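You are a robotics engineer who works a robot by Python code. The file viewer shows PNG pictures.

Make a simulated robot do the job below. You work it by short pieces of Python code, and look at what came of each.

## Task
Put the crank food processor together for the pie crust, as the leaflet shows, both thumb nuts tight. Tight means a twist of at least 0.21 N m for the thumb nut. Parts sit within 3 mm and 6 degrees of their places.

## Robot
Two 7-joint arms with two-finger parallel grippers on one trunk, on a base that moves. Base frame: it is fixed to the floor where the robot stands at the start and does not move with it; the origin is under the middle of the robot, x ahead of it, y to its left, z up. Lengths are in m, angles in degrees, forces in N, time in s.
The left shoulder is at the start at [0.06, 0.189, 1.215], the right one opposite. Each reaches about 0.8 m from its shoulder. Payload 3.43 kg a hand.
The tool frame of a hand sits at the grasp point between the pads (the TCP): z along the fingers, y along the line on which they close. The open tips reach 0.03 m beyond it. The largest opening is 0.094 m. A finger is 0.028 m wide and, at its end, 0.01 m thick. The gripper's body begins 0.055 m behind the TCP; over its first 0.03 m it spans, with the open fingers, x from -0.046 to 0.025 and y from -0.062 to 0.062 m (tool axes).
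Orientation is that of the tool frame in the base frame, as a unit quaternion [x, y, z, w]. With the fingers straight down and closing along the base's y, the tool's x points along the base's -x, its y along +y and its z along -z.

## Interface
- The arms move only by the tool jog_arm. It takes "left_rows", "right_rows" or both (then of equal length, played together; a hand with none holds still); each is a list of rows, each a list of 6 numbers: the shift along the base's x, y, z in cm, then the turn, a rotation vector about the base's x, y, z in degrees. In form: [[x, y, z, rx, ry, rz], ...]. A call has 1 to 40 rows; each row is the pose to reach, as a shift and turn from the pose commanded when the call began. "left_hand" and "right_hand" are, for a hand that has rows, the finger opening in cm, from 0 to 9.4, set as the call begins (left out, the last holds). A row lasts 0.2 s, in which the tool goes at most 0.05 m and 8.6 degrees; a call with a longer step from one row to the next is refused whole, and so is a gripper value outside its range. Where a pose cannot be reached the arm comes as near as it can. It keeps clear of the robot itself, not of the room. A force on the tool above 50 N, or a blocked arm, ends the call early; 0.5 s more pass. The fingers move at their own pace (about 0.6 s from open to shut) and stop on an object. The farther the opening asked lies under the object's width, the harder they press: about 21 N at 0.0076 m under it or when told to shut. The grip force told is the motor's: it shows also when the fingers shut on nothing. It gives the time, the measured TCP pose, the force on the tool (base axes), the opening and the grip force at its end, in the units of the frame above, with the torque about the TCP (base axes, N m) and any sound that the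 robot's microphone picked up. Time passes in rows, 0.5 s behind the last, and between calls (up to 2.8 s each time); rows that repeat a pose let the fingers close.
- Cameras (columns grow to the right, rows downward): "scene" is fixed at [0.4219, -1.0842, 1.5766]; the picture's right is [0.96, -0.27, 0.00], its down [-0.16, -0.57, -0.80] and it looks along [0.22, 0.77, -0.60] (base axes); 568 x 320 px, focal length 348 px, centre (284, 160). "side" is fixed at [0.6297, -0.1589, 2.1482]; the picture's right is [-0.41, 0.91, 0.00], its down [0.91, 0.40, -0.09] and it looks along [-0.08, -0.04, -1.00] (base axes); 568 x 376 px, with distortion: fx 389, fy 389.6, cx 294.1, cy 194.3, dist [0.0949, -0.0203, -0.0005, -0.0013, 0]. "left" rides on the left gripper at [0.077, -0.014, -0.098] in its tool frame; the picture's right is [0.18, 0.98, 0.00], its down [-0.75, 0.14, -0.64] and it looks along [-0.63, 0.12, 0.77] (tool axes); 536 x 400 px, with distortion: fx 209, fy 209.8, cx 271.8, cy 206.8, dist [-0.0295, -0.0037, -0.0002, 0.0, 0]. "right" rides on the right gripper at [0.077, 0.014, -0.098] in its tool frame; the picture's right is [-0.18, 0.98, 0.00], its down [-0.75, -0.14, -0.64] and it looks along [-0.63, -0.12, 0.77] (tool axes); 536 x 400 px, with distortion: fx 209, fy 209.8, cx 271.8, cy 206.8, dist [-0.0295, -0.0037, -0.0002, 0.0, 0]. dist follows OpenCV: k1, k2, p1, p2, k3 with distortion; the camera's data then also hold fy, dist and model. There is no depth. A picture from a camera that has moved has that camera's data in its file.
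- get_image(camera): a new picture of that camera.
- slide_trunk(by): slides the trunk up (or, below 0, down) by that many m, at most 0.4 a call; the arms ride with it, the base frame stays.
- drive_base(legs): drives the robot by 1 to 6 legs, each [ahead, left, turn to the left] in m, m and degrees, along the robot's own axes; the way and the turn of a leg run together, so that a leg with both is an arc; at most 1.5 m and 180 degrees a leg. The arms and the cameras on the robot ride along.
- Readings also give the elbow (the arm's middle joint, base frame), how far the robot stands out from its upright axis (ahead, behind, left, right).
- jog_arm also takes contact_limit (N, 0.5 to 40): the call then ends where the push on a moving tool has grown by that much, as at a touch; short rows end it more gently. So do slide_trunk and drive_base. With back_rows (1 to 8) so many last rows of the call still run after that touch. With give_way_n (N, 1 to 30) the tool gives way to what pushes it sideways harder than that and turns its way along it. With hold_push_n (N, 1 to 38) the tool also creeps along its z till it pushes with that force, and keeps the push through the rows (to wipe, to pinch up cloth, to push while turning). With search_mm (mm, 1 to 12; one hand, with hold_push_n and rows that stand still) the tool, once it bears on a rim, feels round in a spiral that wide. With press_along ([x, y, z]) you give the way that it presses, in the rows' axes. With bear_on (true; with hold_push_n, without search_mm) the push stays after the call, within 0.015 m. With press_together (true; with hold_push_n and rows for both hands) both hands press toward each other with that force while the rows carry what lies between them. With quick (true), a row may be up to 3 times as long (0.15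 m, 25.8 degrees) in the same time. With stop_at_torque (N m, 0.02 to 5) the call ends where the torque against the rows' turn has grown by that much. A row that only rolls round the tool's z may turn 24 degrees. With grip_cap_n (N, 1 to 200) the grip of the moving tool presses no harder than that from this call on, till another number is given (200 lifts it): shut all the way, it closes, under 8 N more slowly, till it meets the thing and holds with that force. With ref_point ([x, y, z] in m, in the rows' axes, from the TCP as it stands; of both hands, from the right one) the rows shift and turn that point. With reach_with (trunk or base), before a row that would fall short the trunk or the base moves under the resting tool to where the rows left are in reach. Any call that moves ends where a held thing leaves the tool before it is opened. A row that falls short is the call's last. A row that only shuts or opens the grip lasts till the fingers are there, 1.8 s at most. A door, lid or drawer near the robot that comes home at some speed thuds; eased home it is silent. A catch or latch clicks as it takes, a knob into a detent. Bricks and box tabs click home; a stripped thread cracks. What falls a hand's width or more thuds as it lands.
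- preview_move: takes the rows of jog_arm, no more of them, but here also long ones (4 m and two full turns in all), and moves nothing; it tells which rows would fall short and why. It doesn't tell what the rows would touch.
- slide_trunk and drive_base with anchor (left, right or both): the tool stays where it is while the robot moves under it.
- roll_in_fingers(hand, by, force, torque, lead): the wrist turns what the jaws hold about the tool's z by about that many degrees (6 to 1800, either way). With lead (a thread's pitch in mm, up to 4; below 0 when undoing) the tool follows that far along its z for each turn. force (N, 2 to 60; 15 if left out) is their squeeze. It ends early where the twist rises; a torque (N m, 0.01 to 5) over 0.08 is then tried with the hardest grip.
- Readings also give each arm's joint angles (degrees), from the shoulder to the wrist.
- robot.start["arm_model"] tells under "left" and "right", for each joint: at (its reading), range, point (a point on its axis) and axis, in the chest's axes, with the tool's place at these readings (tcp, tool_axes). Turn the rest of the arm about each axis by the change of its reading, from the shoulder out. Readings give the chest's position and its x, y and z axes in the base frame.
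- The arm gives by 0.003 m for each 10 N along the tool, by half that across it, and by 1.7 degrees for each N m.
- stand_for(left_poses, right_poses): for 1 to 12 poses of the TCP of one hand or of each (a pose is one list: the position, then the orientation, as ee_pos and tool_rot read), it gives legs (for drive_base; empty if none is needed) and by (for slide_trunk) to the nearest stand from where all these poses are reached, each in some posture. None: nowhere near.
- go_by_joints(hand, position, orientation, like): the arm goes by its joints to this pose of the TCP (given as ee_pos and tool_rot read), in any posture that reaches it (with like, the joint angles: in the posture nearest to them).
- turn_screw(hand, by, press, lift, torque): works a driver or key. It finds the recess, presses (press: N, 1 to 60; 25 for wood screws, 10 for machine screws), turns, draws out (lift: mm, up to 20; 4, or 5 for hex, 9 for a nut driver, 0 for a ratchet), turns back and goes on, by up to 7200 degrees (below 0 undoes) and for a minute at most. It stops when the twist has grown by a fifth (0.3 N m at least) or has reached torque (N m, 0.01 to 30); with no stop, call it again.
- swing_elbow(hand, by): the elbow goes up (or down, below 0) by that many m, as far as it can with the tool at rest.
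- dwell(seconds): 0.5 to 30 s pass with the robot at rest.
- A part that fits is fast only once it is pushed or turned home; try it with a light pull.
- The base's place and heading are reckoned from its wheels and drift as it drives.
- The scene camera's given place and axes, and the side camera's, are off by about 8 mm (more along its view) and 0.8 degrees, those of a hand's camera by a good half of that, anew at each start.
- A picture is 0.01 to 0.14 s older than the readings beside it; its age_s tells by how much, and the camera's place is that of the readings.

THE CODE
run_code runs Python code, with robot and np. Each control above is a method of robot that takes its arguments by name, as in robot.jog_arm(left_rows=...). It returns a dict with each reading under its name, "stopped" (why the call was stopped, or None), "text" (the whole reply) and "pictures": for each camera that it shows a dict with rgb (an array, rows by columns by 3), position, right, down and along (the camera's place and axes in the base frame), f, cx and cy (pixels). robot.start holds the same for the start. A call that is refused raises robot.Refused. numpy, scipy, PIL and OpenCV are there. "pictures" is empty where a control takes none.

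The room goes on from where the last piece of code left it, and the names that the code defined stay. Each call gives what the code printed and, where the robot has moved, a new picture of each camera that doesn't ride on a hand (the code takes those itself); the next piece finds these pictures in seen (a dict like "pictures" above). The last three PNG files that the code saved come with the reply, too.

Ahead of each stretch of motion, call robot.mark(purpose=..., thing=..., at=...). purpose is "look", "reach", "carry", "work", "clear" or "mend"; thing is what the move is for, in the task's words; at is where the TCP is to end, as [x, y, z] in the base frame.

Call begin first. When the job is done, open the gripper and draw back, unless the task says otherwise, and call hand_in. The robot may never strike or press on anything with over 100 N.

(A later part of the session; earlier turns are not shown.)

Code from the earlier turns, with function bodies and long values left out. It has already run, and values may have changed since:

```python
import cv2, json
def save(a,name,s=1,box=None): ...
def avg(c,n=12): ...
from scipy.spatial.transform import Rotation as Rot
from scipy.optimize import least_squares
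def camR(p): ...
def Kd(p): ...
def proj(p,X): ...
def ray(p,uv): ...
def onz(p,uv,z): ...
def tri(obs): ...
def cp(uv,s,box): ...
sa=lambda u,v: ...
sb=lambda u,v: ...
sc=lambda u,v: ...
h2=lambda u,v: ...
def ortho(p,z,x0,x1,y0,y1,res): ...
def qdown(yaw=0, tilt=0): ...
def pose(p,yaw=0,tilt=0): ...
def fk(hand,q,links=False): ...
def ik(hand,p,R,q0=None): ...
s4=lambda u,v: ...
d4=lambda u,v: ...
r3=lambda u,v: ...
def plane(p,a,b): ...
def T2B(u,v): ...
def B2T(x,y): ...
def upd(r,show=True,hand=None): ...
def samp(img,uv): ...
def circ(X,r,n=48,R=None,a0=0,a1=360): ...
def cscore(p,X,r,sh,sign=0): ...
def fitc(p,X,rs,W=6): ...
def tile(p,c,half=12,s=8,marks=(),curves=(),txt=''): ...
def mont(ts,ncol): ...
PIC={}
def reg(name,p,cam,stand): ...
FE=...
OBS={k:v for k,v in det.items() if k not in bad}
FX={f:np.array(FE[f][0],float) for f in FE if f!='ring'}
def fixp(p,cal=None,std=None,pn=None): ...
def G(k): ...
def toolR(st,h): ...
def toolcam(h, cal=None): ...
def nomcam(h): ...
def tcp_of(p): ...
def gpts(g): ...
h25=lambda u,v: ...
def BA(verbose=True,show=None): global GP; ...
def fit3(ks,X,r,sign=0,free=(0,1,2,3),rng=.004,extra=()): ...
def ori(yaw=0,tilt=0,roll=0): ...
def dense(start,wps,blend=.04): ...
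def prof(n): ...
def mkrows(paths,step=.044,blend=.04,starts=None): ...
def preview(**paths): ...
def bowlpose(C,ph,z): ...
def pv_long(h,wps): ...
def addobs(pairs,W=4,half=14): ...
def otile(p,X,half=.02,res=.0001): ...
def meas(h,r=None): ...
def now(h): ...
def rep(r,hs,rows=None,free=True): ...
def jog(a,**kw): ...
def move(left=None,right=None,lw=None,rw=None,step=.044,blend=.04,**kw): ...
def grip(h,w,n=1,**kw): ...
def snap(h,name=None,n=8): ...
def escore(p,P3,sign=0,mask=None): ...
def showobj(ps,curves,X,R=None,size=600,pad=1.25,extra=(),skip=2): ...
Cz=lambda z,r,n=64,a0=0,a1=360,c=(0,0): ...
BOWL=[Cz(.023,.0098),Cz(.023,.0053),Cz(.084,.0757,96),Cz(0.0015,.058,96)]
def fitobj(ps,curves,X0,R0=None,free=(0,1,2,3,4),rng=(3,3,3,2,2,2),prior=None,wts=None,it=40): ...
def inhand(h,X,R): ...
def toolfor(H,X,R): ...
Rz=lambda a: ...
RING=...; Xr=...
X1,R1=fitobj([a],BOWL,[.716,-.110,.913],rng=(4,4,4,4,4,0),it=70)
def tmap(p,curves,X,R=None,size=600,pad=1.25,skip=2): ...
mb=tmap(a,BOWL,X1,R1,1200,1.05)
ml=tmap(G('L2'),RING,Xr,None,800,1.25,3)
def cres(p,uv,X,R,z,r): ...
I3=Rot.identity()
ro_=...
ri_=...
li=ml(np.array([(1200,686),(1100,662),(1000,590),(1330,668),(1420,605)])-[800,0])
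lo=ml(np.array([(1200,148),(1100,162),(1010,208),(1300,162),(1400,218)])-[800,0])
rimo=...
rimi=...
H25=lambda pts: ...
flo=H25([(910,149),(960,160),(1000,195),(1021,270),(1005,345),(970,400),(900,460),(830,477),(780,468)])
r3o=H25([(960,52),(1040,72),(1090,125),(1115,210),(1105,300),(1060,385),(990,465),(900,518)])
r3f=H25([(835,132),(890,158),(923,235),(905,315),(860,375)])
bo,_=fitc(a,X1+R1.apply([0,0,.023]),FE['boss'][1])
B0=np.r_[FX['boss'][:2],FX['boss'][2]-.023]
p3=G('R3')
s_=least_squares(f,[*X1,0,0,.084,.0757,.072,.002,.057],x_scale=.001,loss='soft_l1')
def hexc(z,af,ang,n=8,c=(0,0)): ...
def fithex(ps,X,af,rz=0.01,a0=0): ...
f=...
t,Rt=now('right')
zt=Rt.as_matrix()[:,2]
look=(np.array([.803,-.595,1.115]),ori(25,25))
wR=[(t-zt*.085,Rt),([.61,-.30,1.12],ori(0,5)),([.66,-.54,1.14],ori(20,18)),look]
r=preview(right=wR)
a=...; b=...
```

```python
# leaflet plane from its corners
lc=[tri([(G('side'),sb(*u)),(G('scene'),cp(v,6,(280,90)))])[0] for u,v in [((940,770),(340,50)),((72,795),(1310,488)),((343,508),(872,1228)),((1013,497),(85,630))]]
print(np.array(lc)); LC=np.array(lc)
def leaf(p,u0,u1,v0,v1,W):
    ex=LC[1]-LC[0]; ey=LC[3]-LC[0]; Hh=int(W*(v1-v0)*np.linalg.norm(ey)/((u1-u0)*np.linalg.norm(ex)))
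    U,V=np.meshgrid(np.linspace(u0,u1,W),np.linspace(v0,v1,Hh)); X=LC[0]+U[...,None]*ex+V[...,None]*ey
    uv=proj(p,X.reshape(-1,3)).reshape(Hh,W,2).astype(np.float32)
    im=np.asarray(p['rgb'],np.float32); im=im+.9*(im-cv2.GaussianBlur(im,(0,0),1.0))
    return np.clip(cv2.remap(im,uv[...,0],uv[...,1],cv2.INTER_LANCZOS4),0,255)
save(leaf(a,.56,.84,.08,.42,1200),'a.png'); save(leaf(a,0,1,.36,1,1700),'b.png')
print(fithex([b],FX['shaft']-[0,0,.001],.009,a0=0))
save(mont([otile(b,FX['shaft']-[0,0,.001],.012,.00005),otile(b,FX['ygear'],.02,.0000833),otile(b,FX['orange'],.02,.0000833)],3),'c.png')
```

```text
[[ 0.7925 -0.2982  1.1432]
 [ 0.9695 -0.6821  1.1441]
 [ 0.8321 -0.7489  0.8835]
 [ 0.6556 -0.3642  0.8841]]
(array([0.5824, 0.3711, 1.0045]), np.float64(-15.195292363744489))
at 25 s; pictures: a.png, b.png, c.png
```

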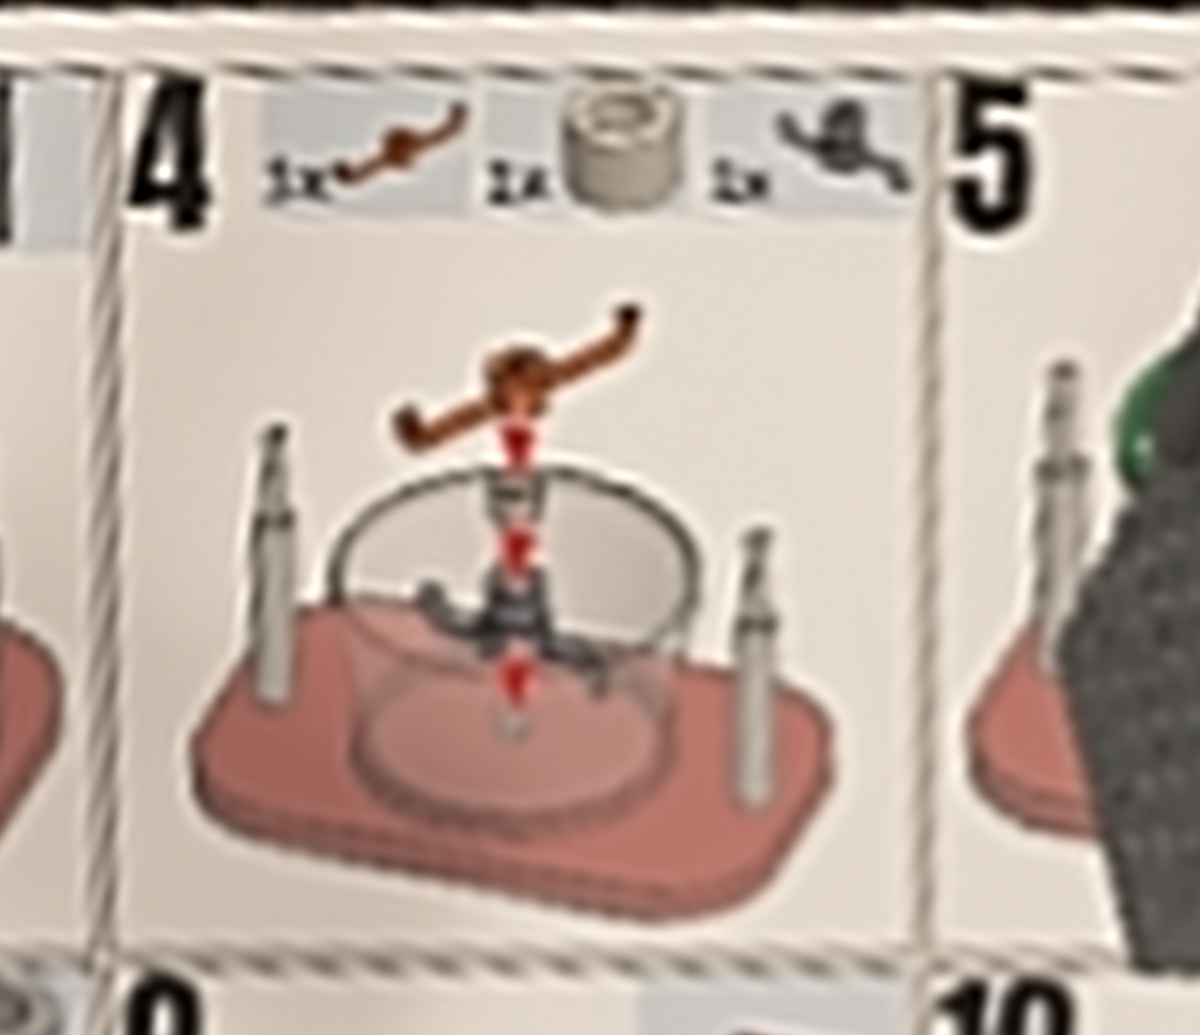

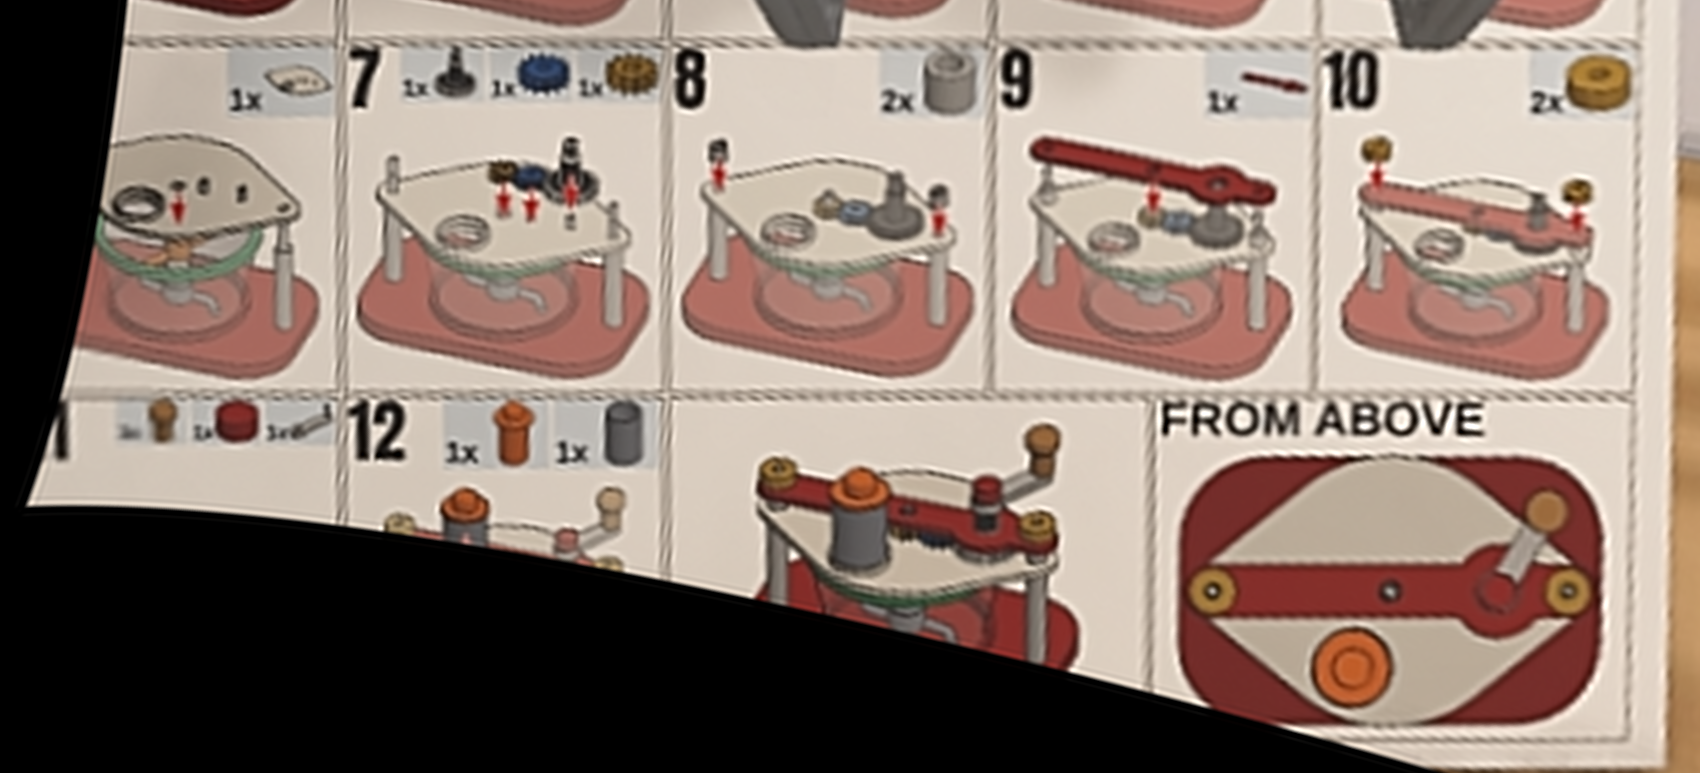

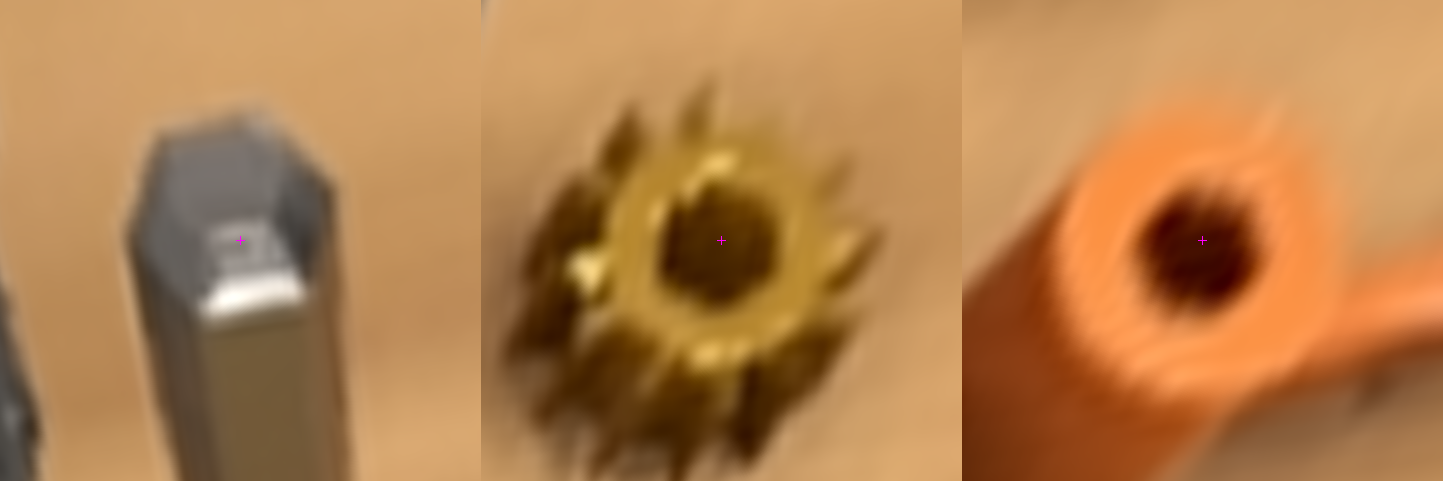

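```python
robot.mark(purpose='reach',thing='shaft',at=[.5855,.3712,.996])
bl=FX['blade']
move(left=[([.5855,.3712,.996],ori(-16))],right=[([.67,-.585,1.08],ori(30,10)),([bl[0],bl[1],1.03],ori(35)),([bl[0],bl[1],.975],ori(35))],rw=4.2)
grip('left',0)
a=snap('right','R8'); b=snap('left','L5'); s=snap('side','side2'); PIC['side2']['stand']=0; s=G('side2'); sn2=snap('scene','scene2'); PIC['scene2']['stand']=0; sn2=G('scene2')
save(a,'a.png',2.5); save(b,'b.png',2.5)
save(mont([tile(s,proj(s,[.716,-.109,.98])[0],48,7),tile(sn2,proj(sn2,[.716,-.109,.96])[0],48,7)],2),'c.png')
```

```text
left tcp [0.5855 0.3712 0.996 ] inn [-0.1 -0.1  0.1] rd-cam [-1.  -2.   1.5] yaw -15.9 z [-0.001  0.    -1.   ] F [-0.6, -0.4, -0.2] T [0.0, -0.03, 0.0] w 0.0352 g 0.1 q [36.2, 76.4, -10.0, 73.8, 0.0, 39.8, -62.3]
right tcp [ 0.6191 -0.571   0.9747] inn [-0.1 -1.  -0.6] rd-cam [0.6 2.3 0.7] yaw 35.0 z [ 0.001  0.001 -1.   ] F [-0.8, -0.4, -0.1] T [0.0, 0.01, 0.0] w 0.0419 g 0.0 q [42.1, 53.9, 14.3, 100.5, 1.6, 11.0, -68.3]
left tcp [0.5851 0.3709 0.9962] inn [-1.  -0.7  0.5] rd-cam [-0.2 -1.5  0.6] yaw -16.0 z [ 0.002 -0.001 -1.   ] F [0.19, -0.38, -0.12] T [0.01, 0.0, -0.02] w 0.0085 g 20.9 q [36.4, 76.1, -9.9, 74.2, 0.7, 39.4, -63.3]
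at 29 s; pictures: scene, side, a.png, b.png, c.png
```

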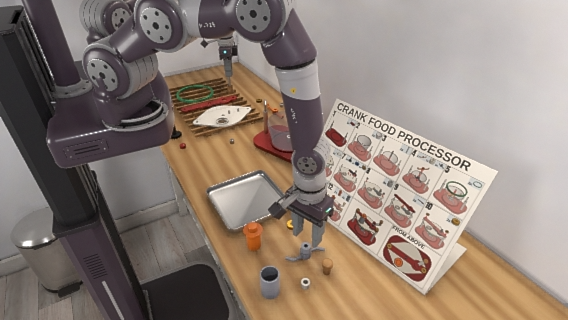

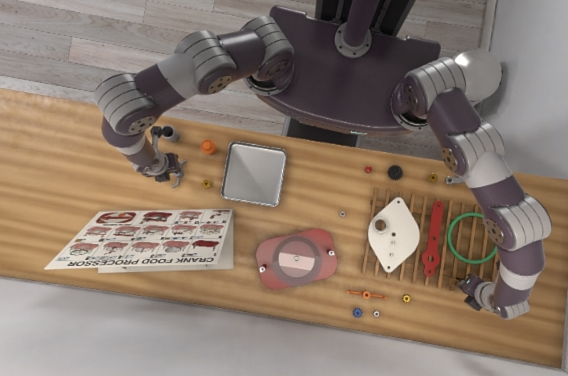

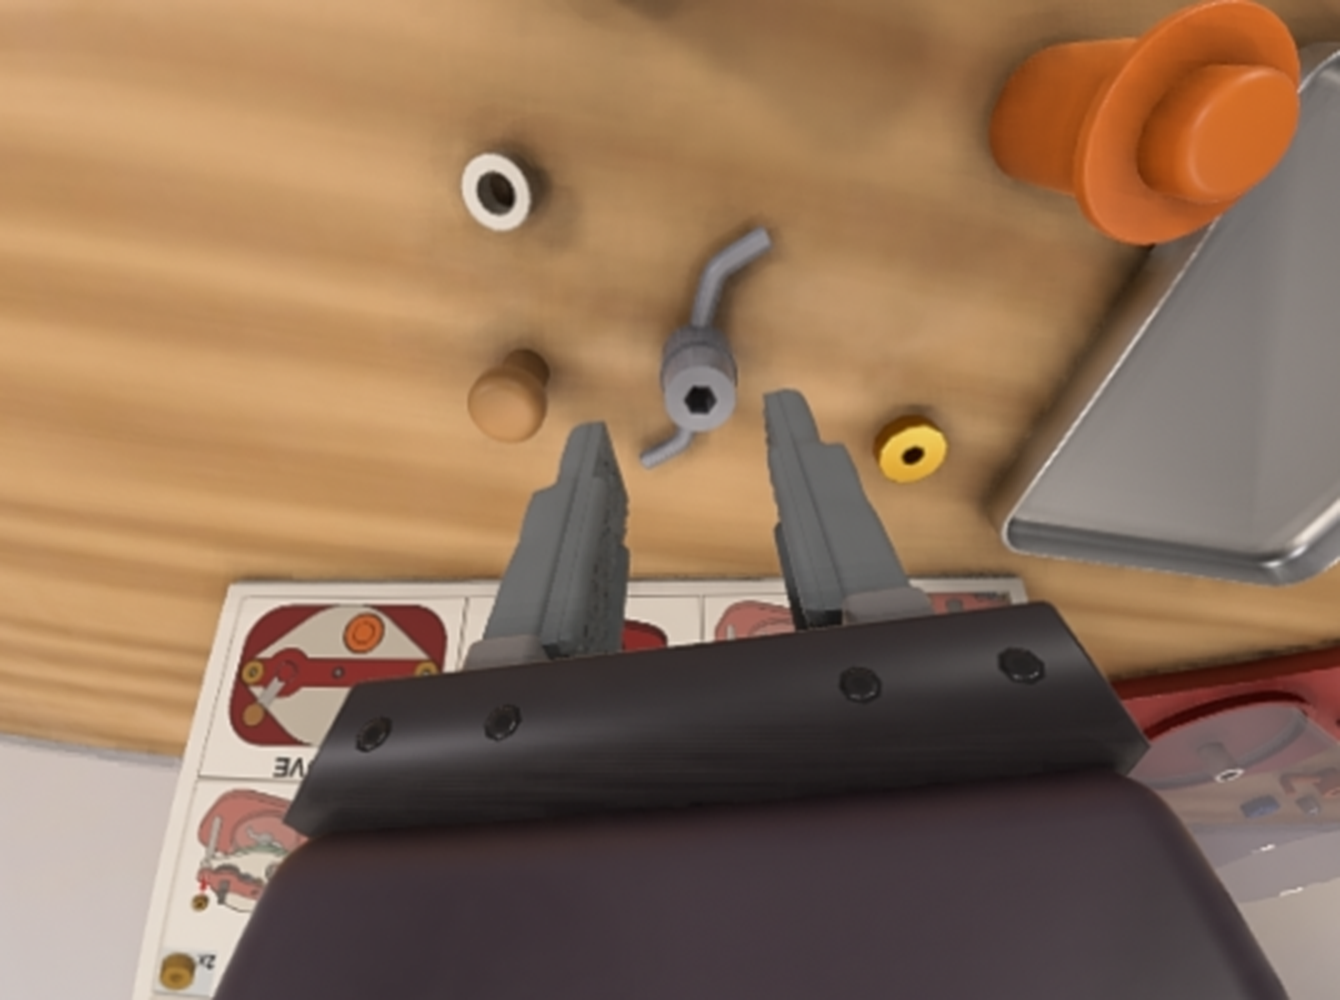

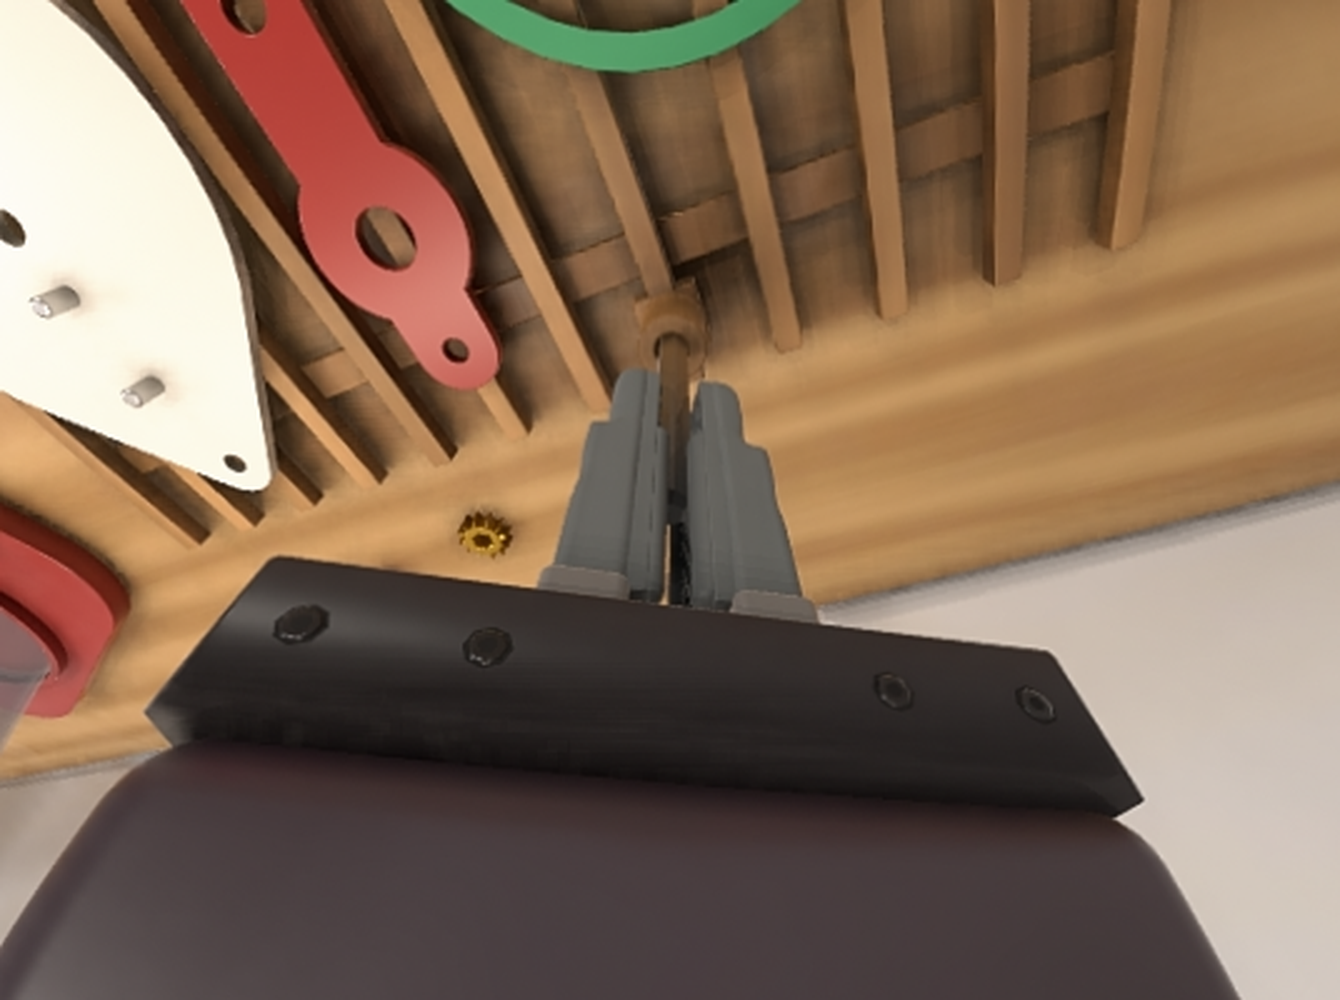

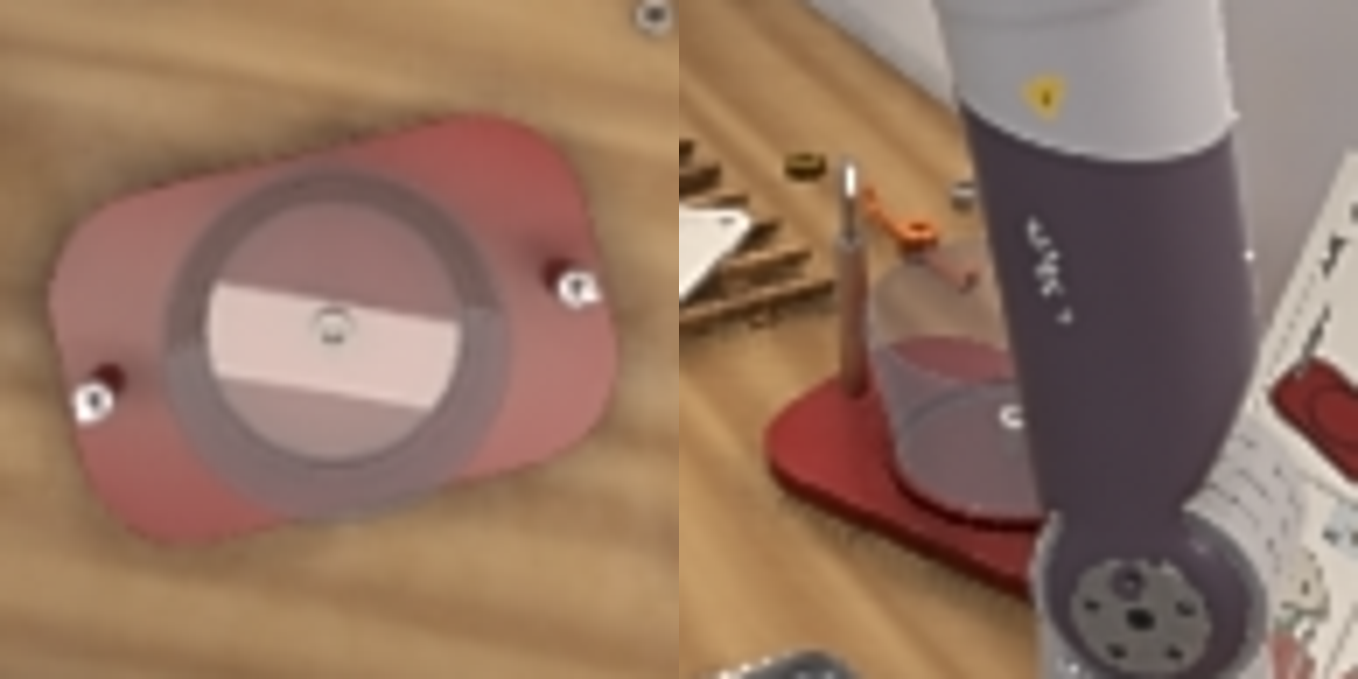

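```python
FE['brh']=(0,[(.0098,0)]); FE['orange']=(0,[(.005,-1),(.012,0)])
M=addobs({'L4':['lh2','brh','br2','ygear','orange'],'L5':['lh2','brh','br2','ygear'],'L3':['brh'],'R8':['wsp','blade','nutB'],'R5':['nutB'],'R6':['nutB'],'R4':['lh1','spA']},W=3)
save(M,'c.png')
BA(show=['blade','wsp','nutB','orange','ygear','lh2','spA'])
robot.mark(purpose='carry',thing='shaft',at=[.716,-.109,1.02])
t,Rt=now('left')
wp=[([t[0],t[1],1.09],Rt),([.62,.25,1.125],ori(-18)),([.705,.03,1.125],ori(-22)),([.716,-.109,1.125],ori(-23)),([.716,-.109,1.053],ori(-23))]
r=preview(left=wp)
if 'every row' in r['text']:
    move(left=wp,blend=.03,step=.04)
    b=snap('left','L6'); save(b,'a.png',2.5)
    a=snap('right'); s=snap('side'); sn2=snap('scene')
    save(mont([tile(b,proj(b,[.716,-.109,.925])[0],30,11),tile(sn2,proj(sn2,[.716,-.109,.96])[0],30,11),tile(a,proj(a,[.716,-.109,.94])[0],30,11)],3),'b.png')
```

```text
rms 0.15713809534132855 big []
side [-1.5  5.2 -3.3] [ 0.15 -0.27 -0.03] +- [3.6 4.3 1.6] [0.19 0.16 0.09]
scene [-0.8  0.7 10.4] [ 0.03 -0.17 -0.26] +- [2.9 3.1 3.3] [0.15 0.16 0.19]
left [2.2 4.1 7.3] [-0.58 -0.03 -0.13] +- [0.2 0.5 1.2] [0.09 0.07 0.06]
right [-3.5 -2.3 -0.1] [-0.46 -0.24 -0.13] +- [0.2 0.5 1.3] [0.09 0.07 0.06]
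stands {0: array([-0.0008,  0.0007, -0.0027]), 1: array([0., 0., 0.])} grip [ 0.0137  0.0475  0.0298  0.0235 -0.0627  0.0218  0.0399]
pose noise [0.2617 0.2118 0.154  0.6977 0.8476 0.8816]
blade [ 0.6184 -0.5684  0.9117] [0.8 0.6 1.3]
wsp [ 0.5914 -0.6484  0.8915] [0.8 0.7 1.5]
nutB [ 0.6134 -0.4733  0.8916] [0.7 0.6 1.2]
orange [0.7299 0.1375 0.8946] [0.7 0.6 1.2]
ygear [0.6893 0.2582 0.8863] [0.7 0.5 1.2]
lh2 [0.6231 0.1682 0.8982] [0.6 0.6 1.1]
spA [ 0.5261 -0.0299  0.8909] [0.7 0.6 1.3]
every row is in reach
left tcp [ 0.7161 -0.1093  1.0527] inn [ 0.2 -0.6 -0.6] rd-cam [0.2 0.1 1.8] yaw -23.0 z [ 0.001  0.002 -1.   ] F [-0.7, 0.5, -0.6] T [-0.01, 0.01, -0.03] w 0.0085 g 20.5 q [-22.8, 62.2, -3.2, 81.3, -0.4, 39.4, -10.3]
at 33 s; pictures: scene, side, c.png, a.png
```

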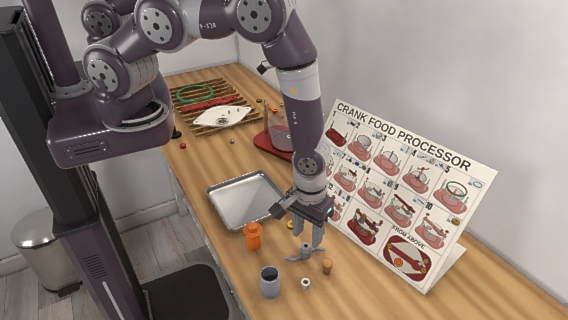

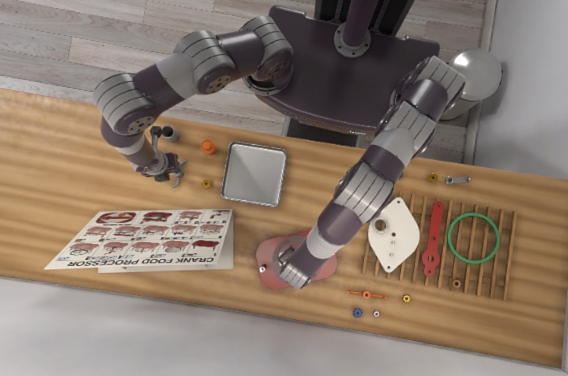

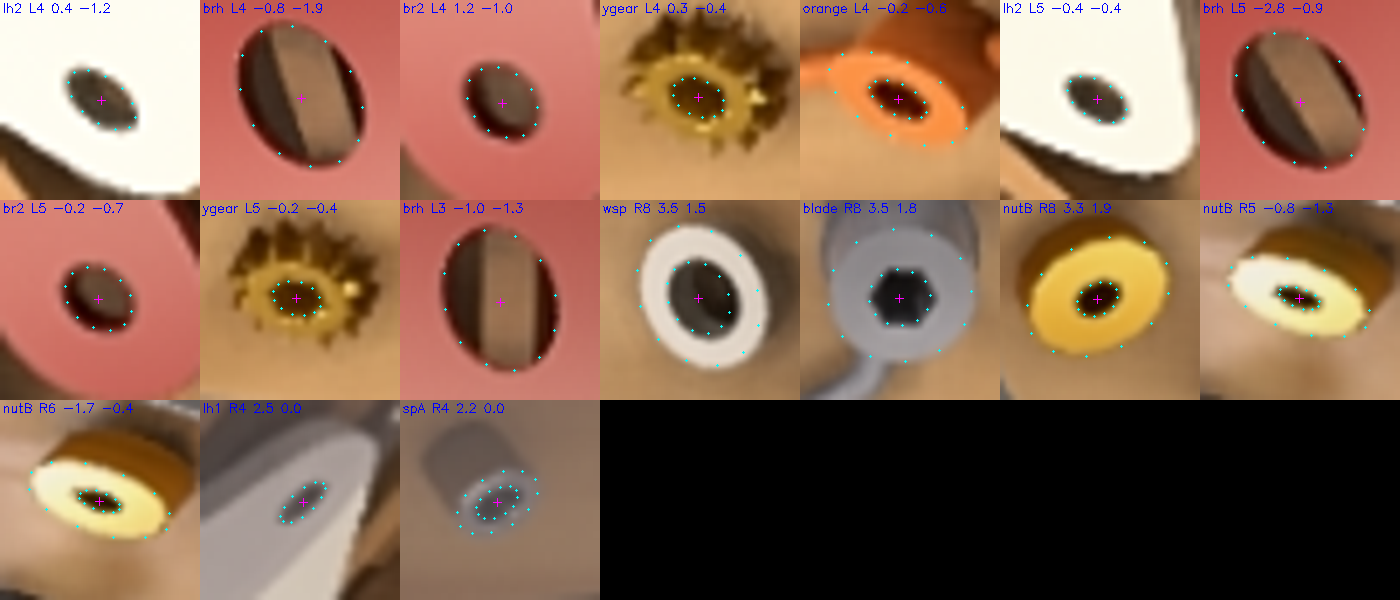

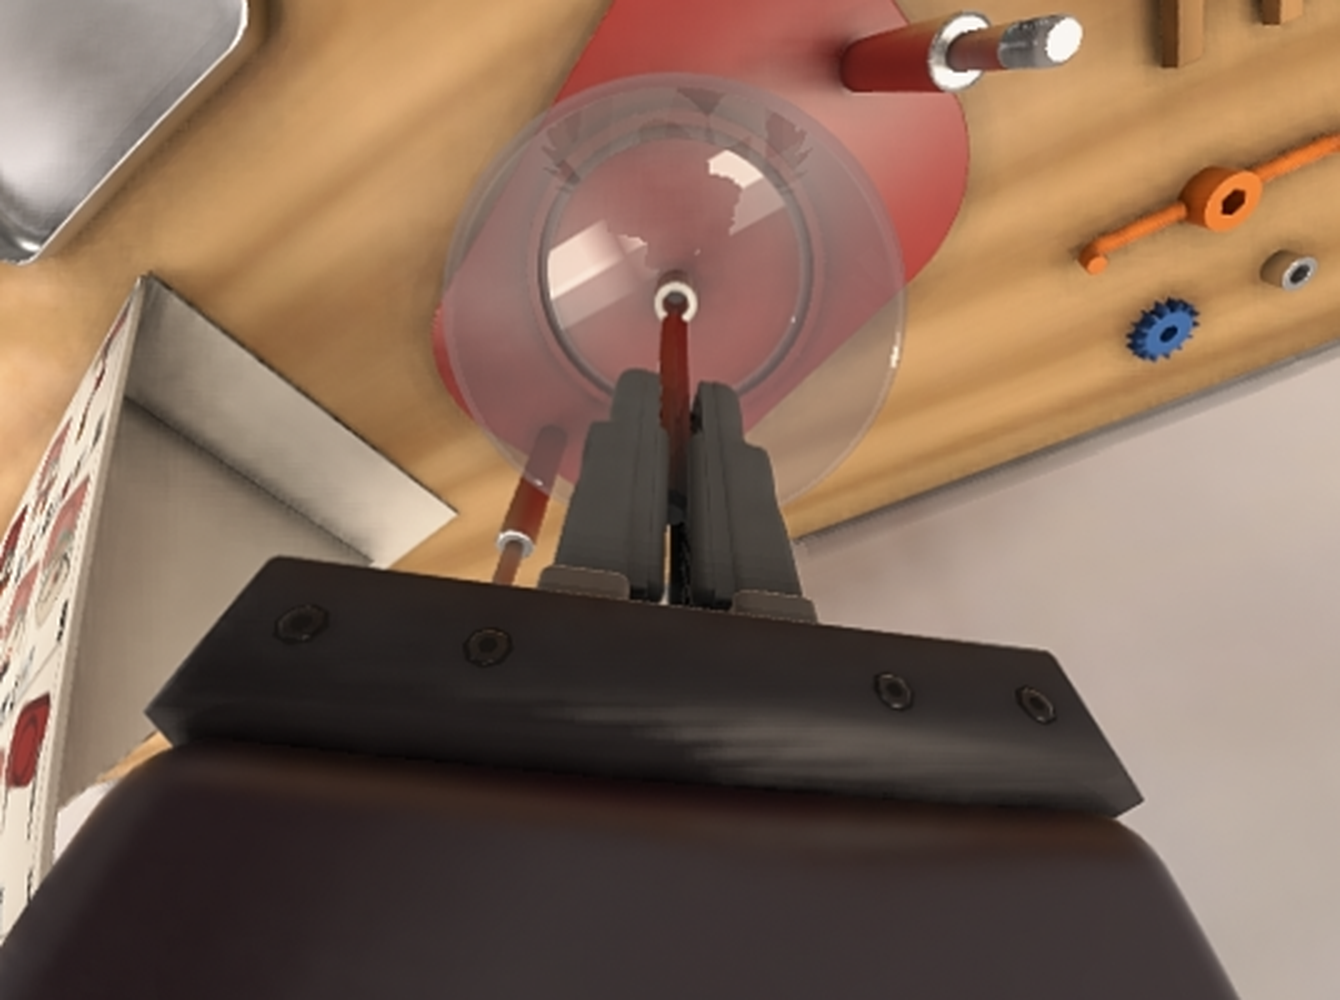

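```python
a=snap('right','R9'); b=G('L6'); t,Rt=now('left')
FE['boss2']=FE['boss']; FX['boss2']=np.array([.716,-.109,.9215])
FE['p1s']=(0,[(.0072,1)]); FE['p2s']=(0,[(.0072,1)]); FE['p1t']=(0,[(.003,1)])
FX['p1s']=tri([(b,h25(961,52)),(G('L2'),cp((431,739-500),4,(0,0))+np.round(proj(G('L2'),[.71,-.116,.95])[0])-62),(G('scene'),sc(880,432))])[0]
FX['p2s']=tri([(b,h25(514,545)),(G('L2'),cp((82,832-500),4,(0,0))+np.round(proj(G('L2'),[.71,-.116,.95])[0])-62),(G('scene'),sc(1231,570))])[0]
FX['p1t']=tri([(b,h25(1063,41)),(G('scene'),sc(878,348))])[0]
print(FX['p1s'],FX['p2s'],FX['p1t'])
M=addobs({'L6':['boss2','p1s','p2s','p1t','orange','blue','spB'],'R8':['boss2'],'L2':['p1s','p2s'],'R2':['p1s'],'L1':['p1s'],'side':['p1s','p2s']},W=3)
save(M,'c.png')
ax=np.array([t+[0,0,-z] for z in np.arange(.03,.135,.005)])
save(mont([tile(b,proj(b,[.716,-.109,.925])[0],25,14,[],[proj(b,ax)]),tile(a,proj(a,[.716,-.109,.94])[0],25,14,[],[proj(a,ax)])],2),'d.png')
```

```text
[ 0.6534 -0.0252  0.9813] [ 0.7791 -0.1952  0.9812] [ 0.6544 -0.024   1.0269]
at 33 s; pictures: c.png, d.png
```

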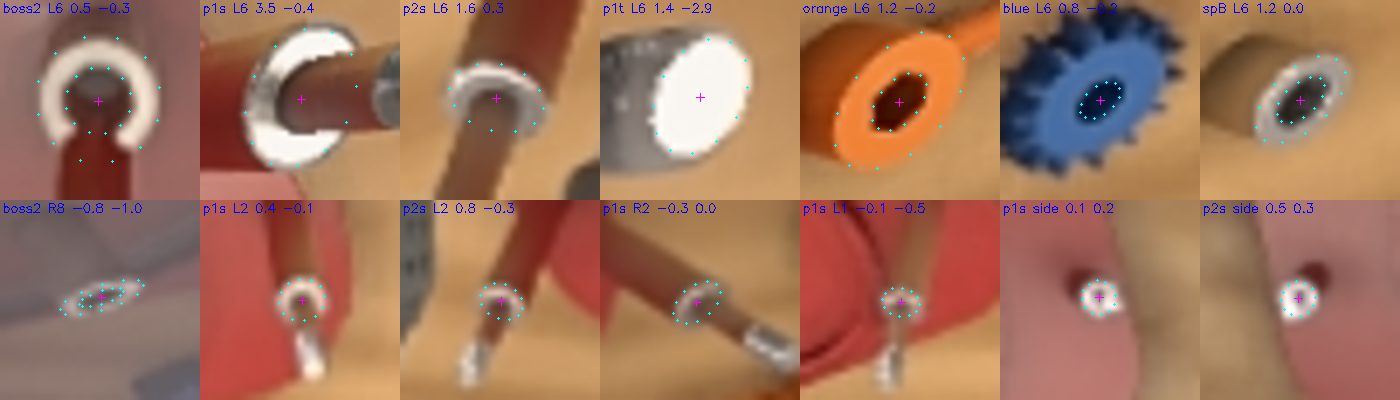

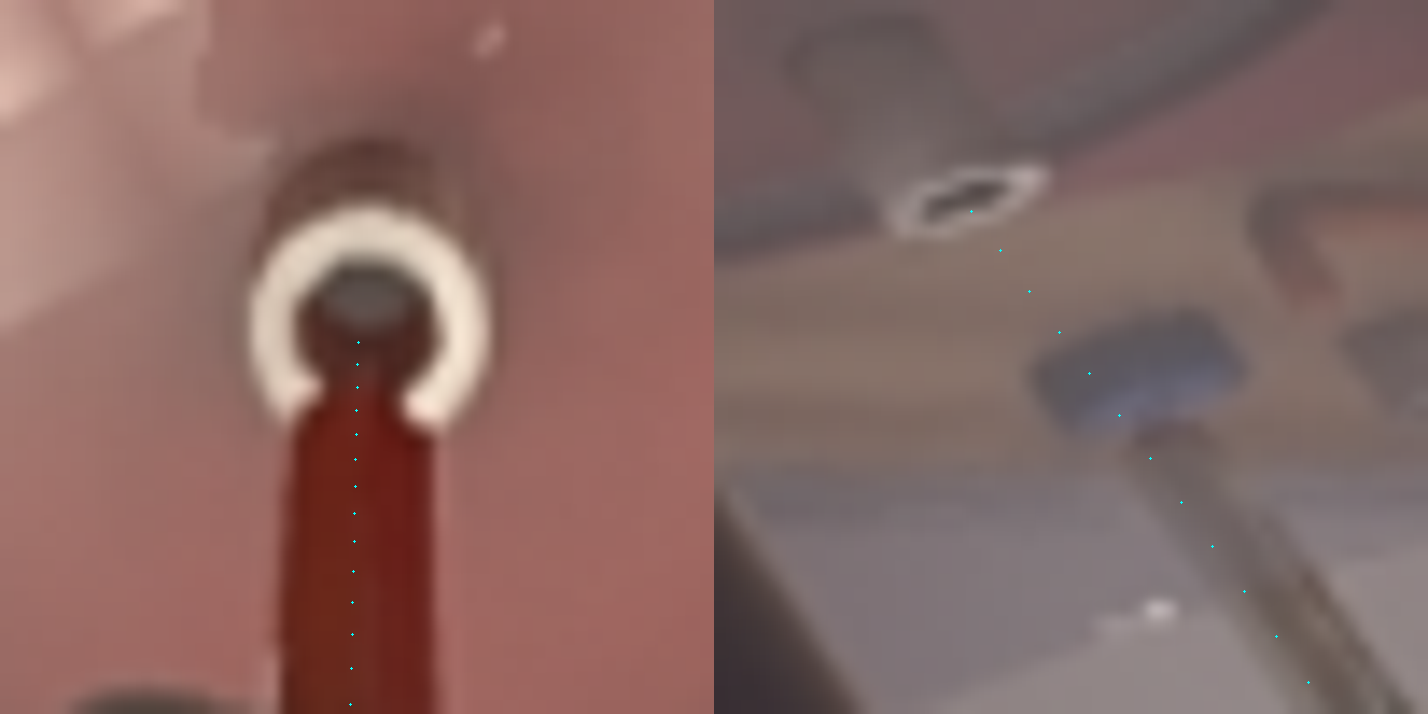

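```python
def tuv(c,half,s,u,v): return (np.array([u,v],float)+.5)/s-.5+np.round(c)-half
ca,cb=proj(a,[.716,-.109,.94])[0],proj(b,[.716,-.109,.925])[0]
tip,e=tri([(a,tuv(ca,25,14,1170-714,428)),(b,tuv(cb,25,14,364,425))]); print('tip',tip,e)
bo,e=tri([(a,tuv(ca,25,14,966-714,200)),(b,OBS['boss2','L6'])]); print('boss',bo,e)
print('posts mid',(FX['p1s']+FX['p2s'])/2)
top=onz(G('L4'),tuv(proj(G('L4'),FX['shaft'])[0],0,1,0,0),FX['shaft'][2]); print(FX['shaft'])
# shaft axis in the hand: through the tip and its top
hv=np.array([.5857,.3713,.998])-PIC['L5']['tcp'][0]; topw=t+Rt.apply(PIC['L5']['tcp'][1].inv().apply(hv)); print('top',topw)
axs=(topw-tip)/np.linalg.norm(topw-tip); print('axis',axs)
```

```text
tip [ 0.7129 -0.1079  0.9505] [array([-0.1,  0.1]), array([ 0. , -0.2])]
boss [ 0.716  -0.1085  0.9212] [array([ 0., -0.]), array([-0. ,  0.1])]
posts mid [ 0.7162 -0.1102  0.9812]
[0.5844 0.3711 1.0013]
top [ 0.7168 -0.1089  1.0545]
axis [ 0.0375 -0.0097  0.9992]
at 33 s; pictures: none, as the robot has not moved
```

```python
def upright(axs):
    c=np.cross(axs,[0,0,1.]); return Rot.from_rotvec(c/np.linalg.norm(c)*np.arcsin(np.linalg.norm(c))) if np.linalg.norm(c)>1e-9 else Rot.identity()
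HS=inhand('left',tip,upright(axs).inv())
move(left=[toolfor(HS,[.716,-.1087,.938],I3),toolfor(HS,[.716,-.1087,.927],I3)],step=.012)
move(left=[toolfor(HS,[.716,-.1087,.893],I3)],step=.005,contact_limit=3)
t,Rt=now('left'); print('tip now',t+Rt.apply(HS[0]))
b=snap('left'); a=snap('right')
save(mont([tile(b,proj(b,[.716,-.109,.925])[0],25,14),tile(a,proj(a,[.716,-.109,.94])[0],25,14)],2),'a.png')
```

```text
left tcp [ 0.7151 -0.109   1.0292] inn [-0.6  0.  -0.1] rd-cam [-1.5  0.2  0. ] yaw -23.0 z [ 0.037 -0.006 -0.999] F [0.2, -0.8, -0.5] T [0.01, -0.04, 0.03] w 0.0085 g 21.4 q [-22.7, 63.6, -1.6, 81.9, -0.3, 34.0, -10.4]
left tcp [ 0.715  -0.1085  1.0203] inn None rd-cam [-0.4  0.   0.6] yaw -23.0 z [ 0.033 -0.    -0.999] F [-0.6, 0.0, 0.5] T [0.07, 0.02, 0.03] w 0.0085 g 20.6 q [-22.8, 64.7, -1.3, 81.0, -0.5, 33.5, -10.1]
STOPPED: stopped in row 4 (left hand): the force on the tool changed by as much as was asked; the commanded pose now lies on the row's line, as far along as the tool got
tip now [ 0.715  -0.1073  0.9181]
at 35 s; pictures: scene, side, a.png
```

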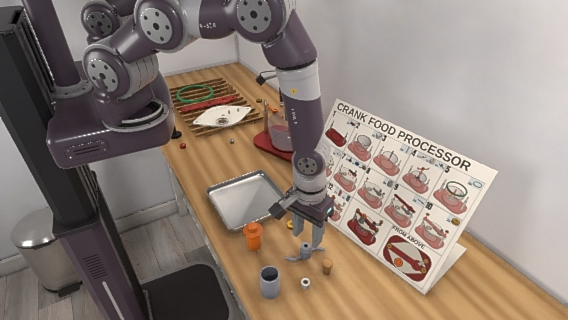

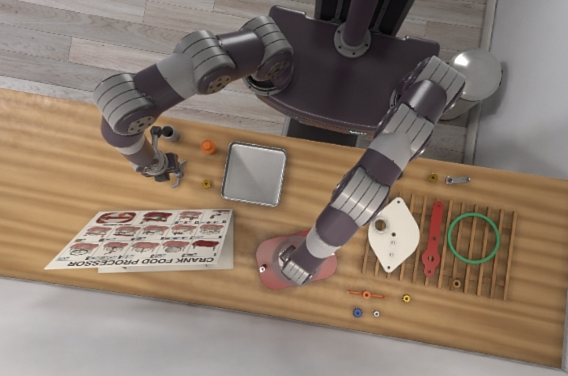

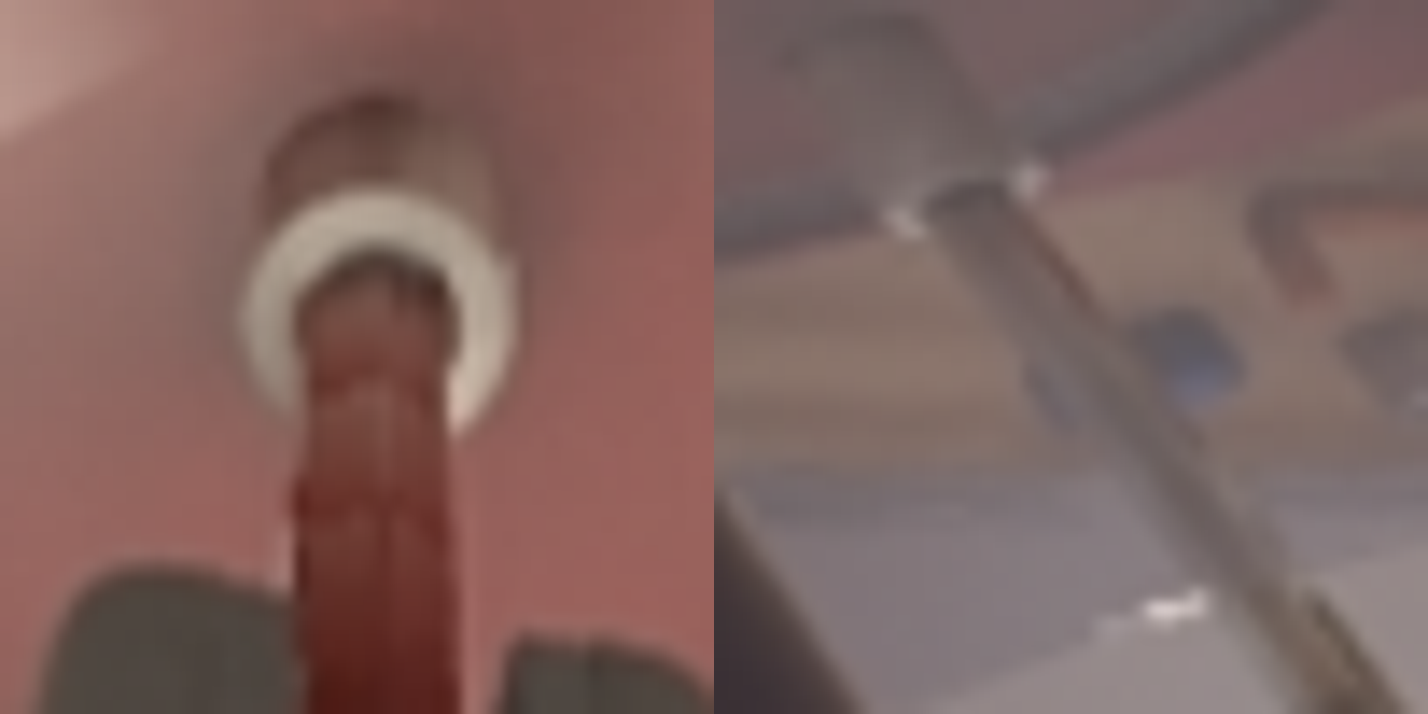

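```python
r=jog({'left_rows':[[0]*6]*3},hold_push_n=6,search_mm=2,press_along=[0,0,-1])
t,Rt=now('left'); print('tip now',t+Rt.apply(HS[0]))
b=snap('left'); a=snap('right')
save(mont([tile(b,proj(b,[.716,-.109,.925])[0],25,14),tile(a,proj(a,[.716,-.109,.94])[0],25,14)],2),'a.png')
```

```text
left tcp [ 0.7136 -0.1084  1.0034] inn None rd-cam [-1.2 -0.5  0.7] yaw -23.9 z [ 0.043 -0.01  -0.999] F [-0.15, 0.98, 4.82] T [-0.02, -0.11, 0.01] w 0.0085 g 20.9 q [-22.6, 65.4, 1.8, 78.9, 0.1, 31.2, -11.7]
{'the left tool went since the first touch': [-0.0008, -0.0002, -0.0003]}
tip now [ 0.7146 -0.1081  0.9012]
at 54 s; pictures: scene, side, a.png
```

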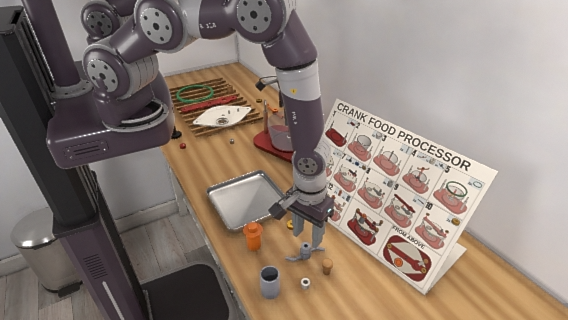

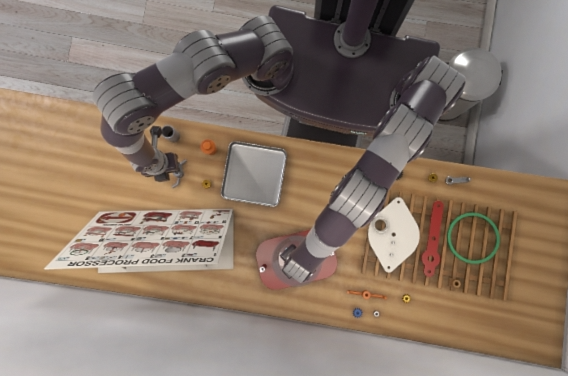

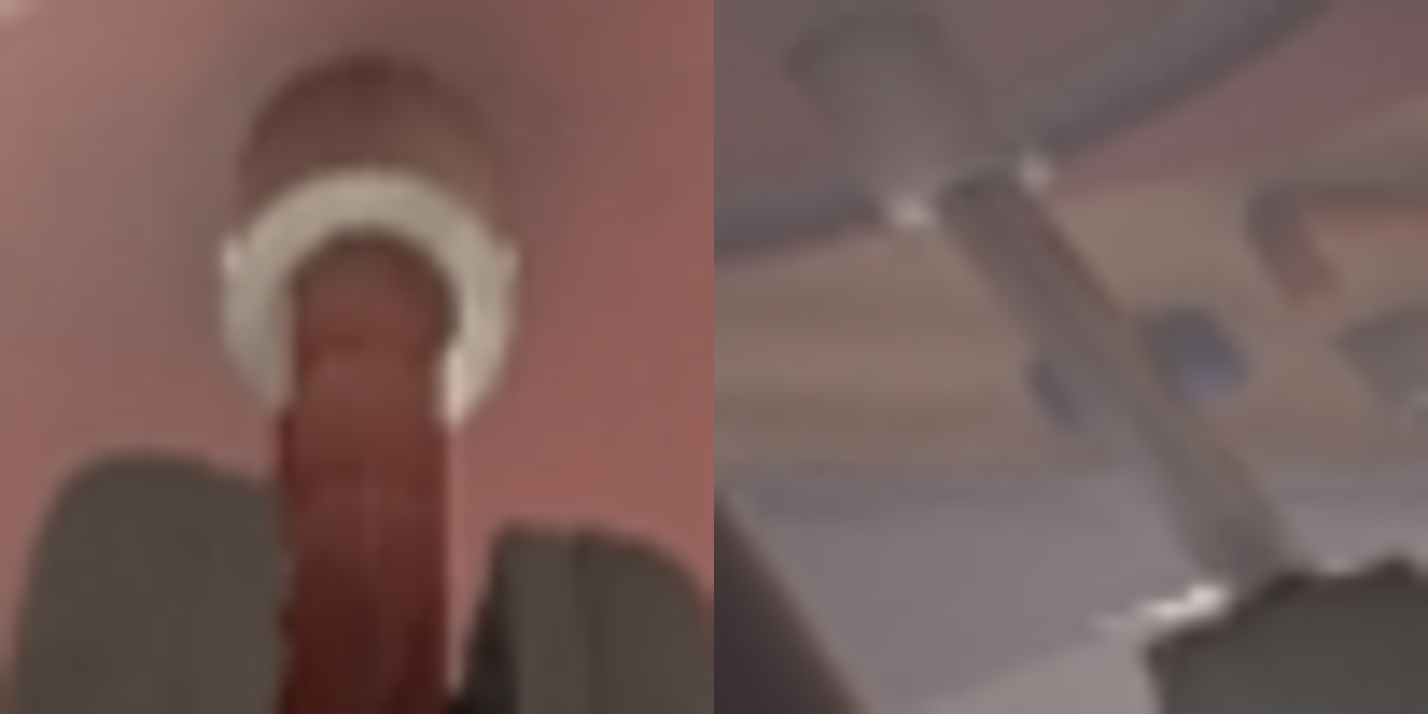

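```python
del OBS['boss2','L6'],OBS['boss2','R8']
FE['p1s']=(0,[(.0068,1)]); FE['p2s']=(0,[(.0068,1)]); del OBS['p1t','L6']
addobs({'L6':['p1s','p2s']},W=3)
BA(show=['blade','wsp','orange','p1s','p2s','blue','spB'])
def fithex(ps,X,af,a0=0,r=1.5):
    Xh,Rh=fitobj(ps,hexc(0,af,0),X,Rz(a0),free=(0,1,5),rng=(r,r,0,0,0,30),it=30); return Xh,Rh.as_rotvec(degrees=True)[2]
p=G('R8')
for af in [.009,.0095,.01]: print(af,fithex([p],FX['blade'],af,a0=0),fithex([G('L6')],FX['orange'],af,a0=0))
Xb,ab=fithex([p],FX['blade'],.0095); Xo,ao=fithex([G('L6')],FX['orange'],.0095)
ts=showobj([p],hexc(0,.0095,0)+[Cz(0,.012),Cz(-.033,.0135)],Xb,Rz(ab),size=600)+showobj([G('L6')],hexc(0,.0095,0)+[Cz(0,.012),Cz(-.016,.012)],Xo,Rz(ao),size=600)
ts+=[otile(p,np.r_[Xb[:2],.883],.06,.0002),otile(G('L6'),np.r_[Xo[:2],.885],.06,.0002)]
save(mont(ts,2),'a.png')
save(PIC['R6'],'b.png',10,(0,230,70,340))
```

```text
rms 0.16342456006143544 big []
side [-1.1  5.  -2.5] [ 0.19 -0.24 -0.01] +- [3.2 3.9 1.5] [0.18 0.14 0.08]
scene [-0.3  1.2 10.5] [ 0.02 -0.19 -0.21] +- [2.9 3.1 3.3] [0.15 0.15 0.19]
left [2.1 3.9 8.3] [-0.55 -0.06 -0.12] +- [0.2 0.5 1.1] [0.09 0.06 0.05]
right [-3.4 -2.5  0.9] [-0.43 -0.27 -0.14] +- [0.2 0.5 1.1] [0.09 0.06 0.06]
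stands {0: array([-0.0011,  0.0012, -0.0028]), 1: array([0., 0., 0.])} grip [ 0.0136  0.0472  0.0298  0.0232 -0.062   0.0218  0.0398]
pose noise [0.2869 0.1983 0.1969 0.6765 0.8581 0.8171]
blade [ 0.6191 -0.5679  0.9109] [0.7 0.5 1.2]
wsp [ 0.592  -0.6479  0.8906] [0.7 0.6 1.4]
orange [0.7302 0.138  0.8941] [0.6 0.5 1.1]
p1s [ 0.6541 -0.0235  0.9795] [0.6 0.6 1.5]
p2s [ 0.7788 -0.1932  0.9812] [1.  0.7 1.6]
blue [0.7932 0.1352 0.8861] [0.7 0.6 1.2]
spB [0.771  0.1893 0.8895] [0.7 0.6 1.2]
0.009 (array([ 0.6189, -0.5673,  0.9109]), np.float64(-7.968962037585366)) (array([0.7303, 0.1379, 0.8941]), np.float64(15.189459022320737))
0.0095 (array([ 0.6188, -0.5673,  0.9109]), np.float64(-7.212006758565393)) (array([0.7303, 0.1379, 0.8941]), np.float64(16.11695628573317))
0.01 (array([ 0.6189, -0.5673,  0.9109]), np.float64(-8.485131333627605)) (array([0.7302, 0.1379, 0.8941]), np.float64(16.34781003804669))
at 54 s; pictures: a.png, b.png
```

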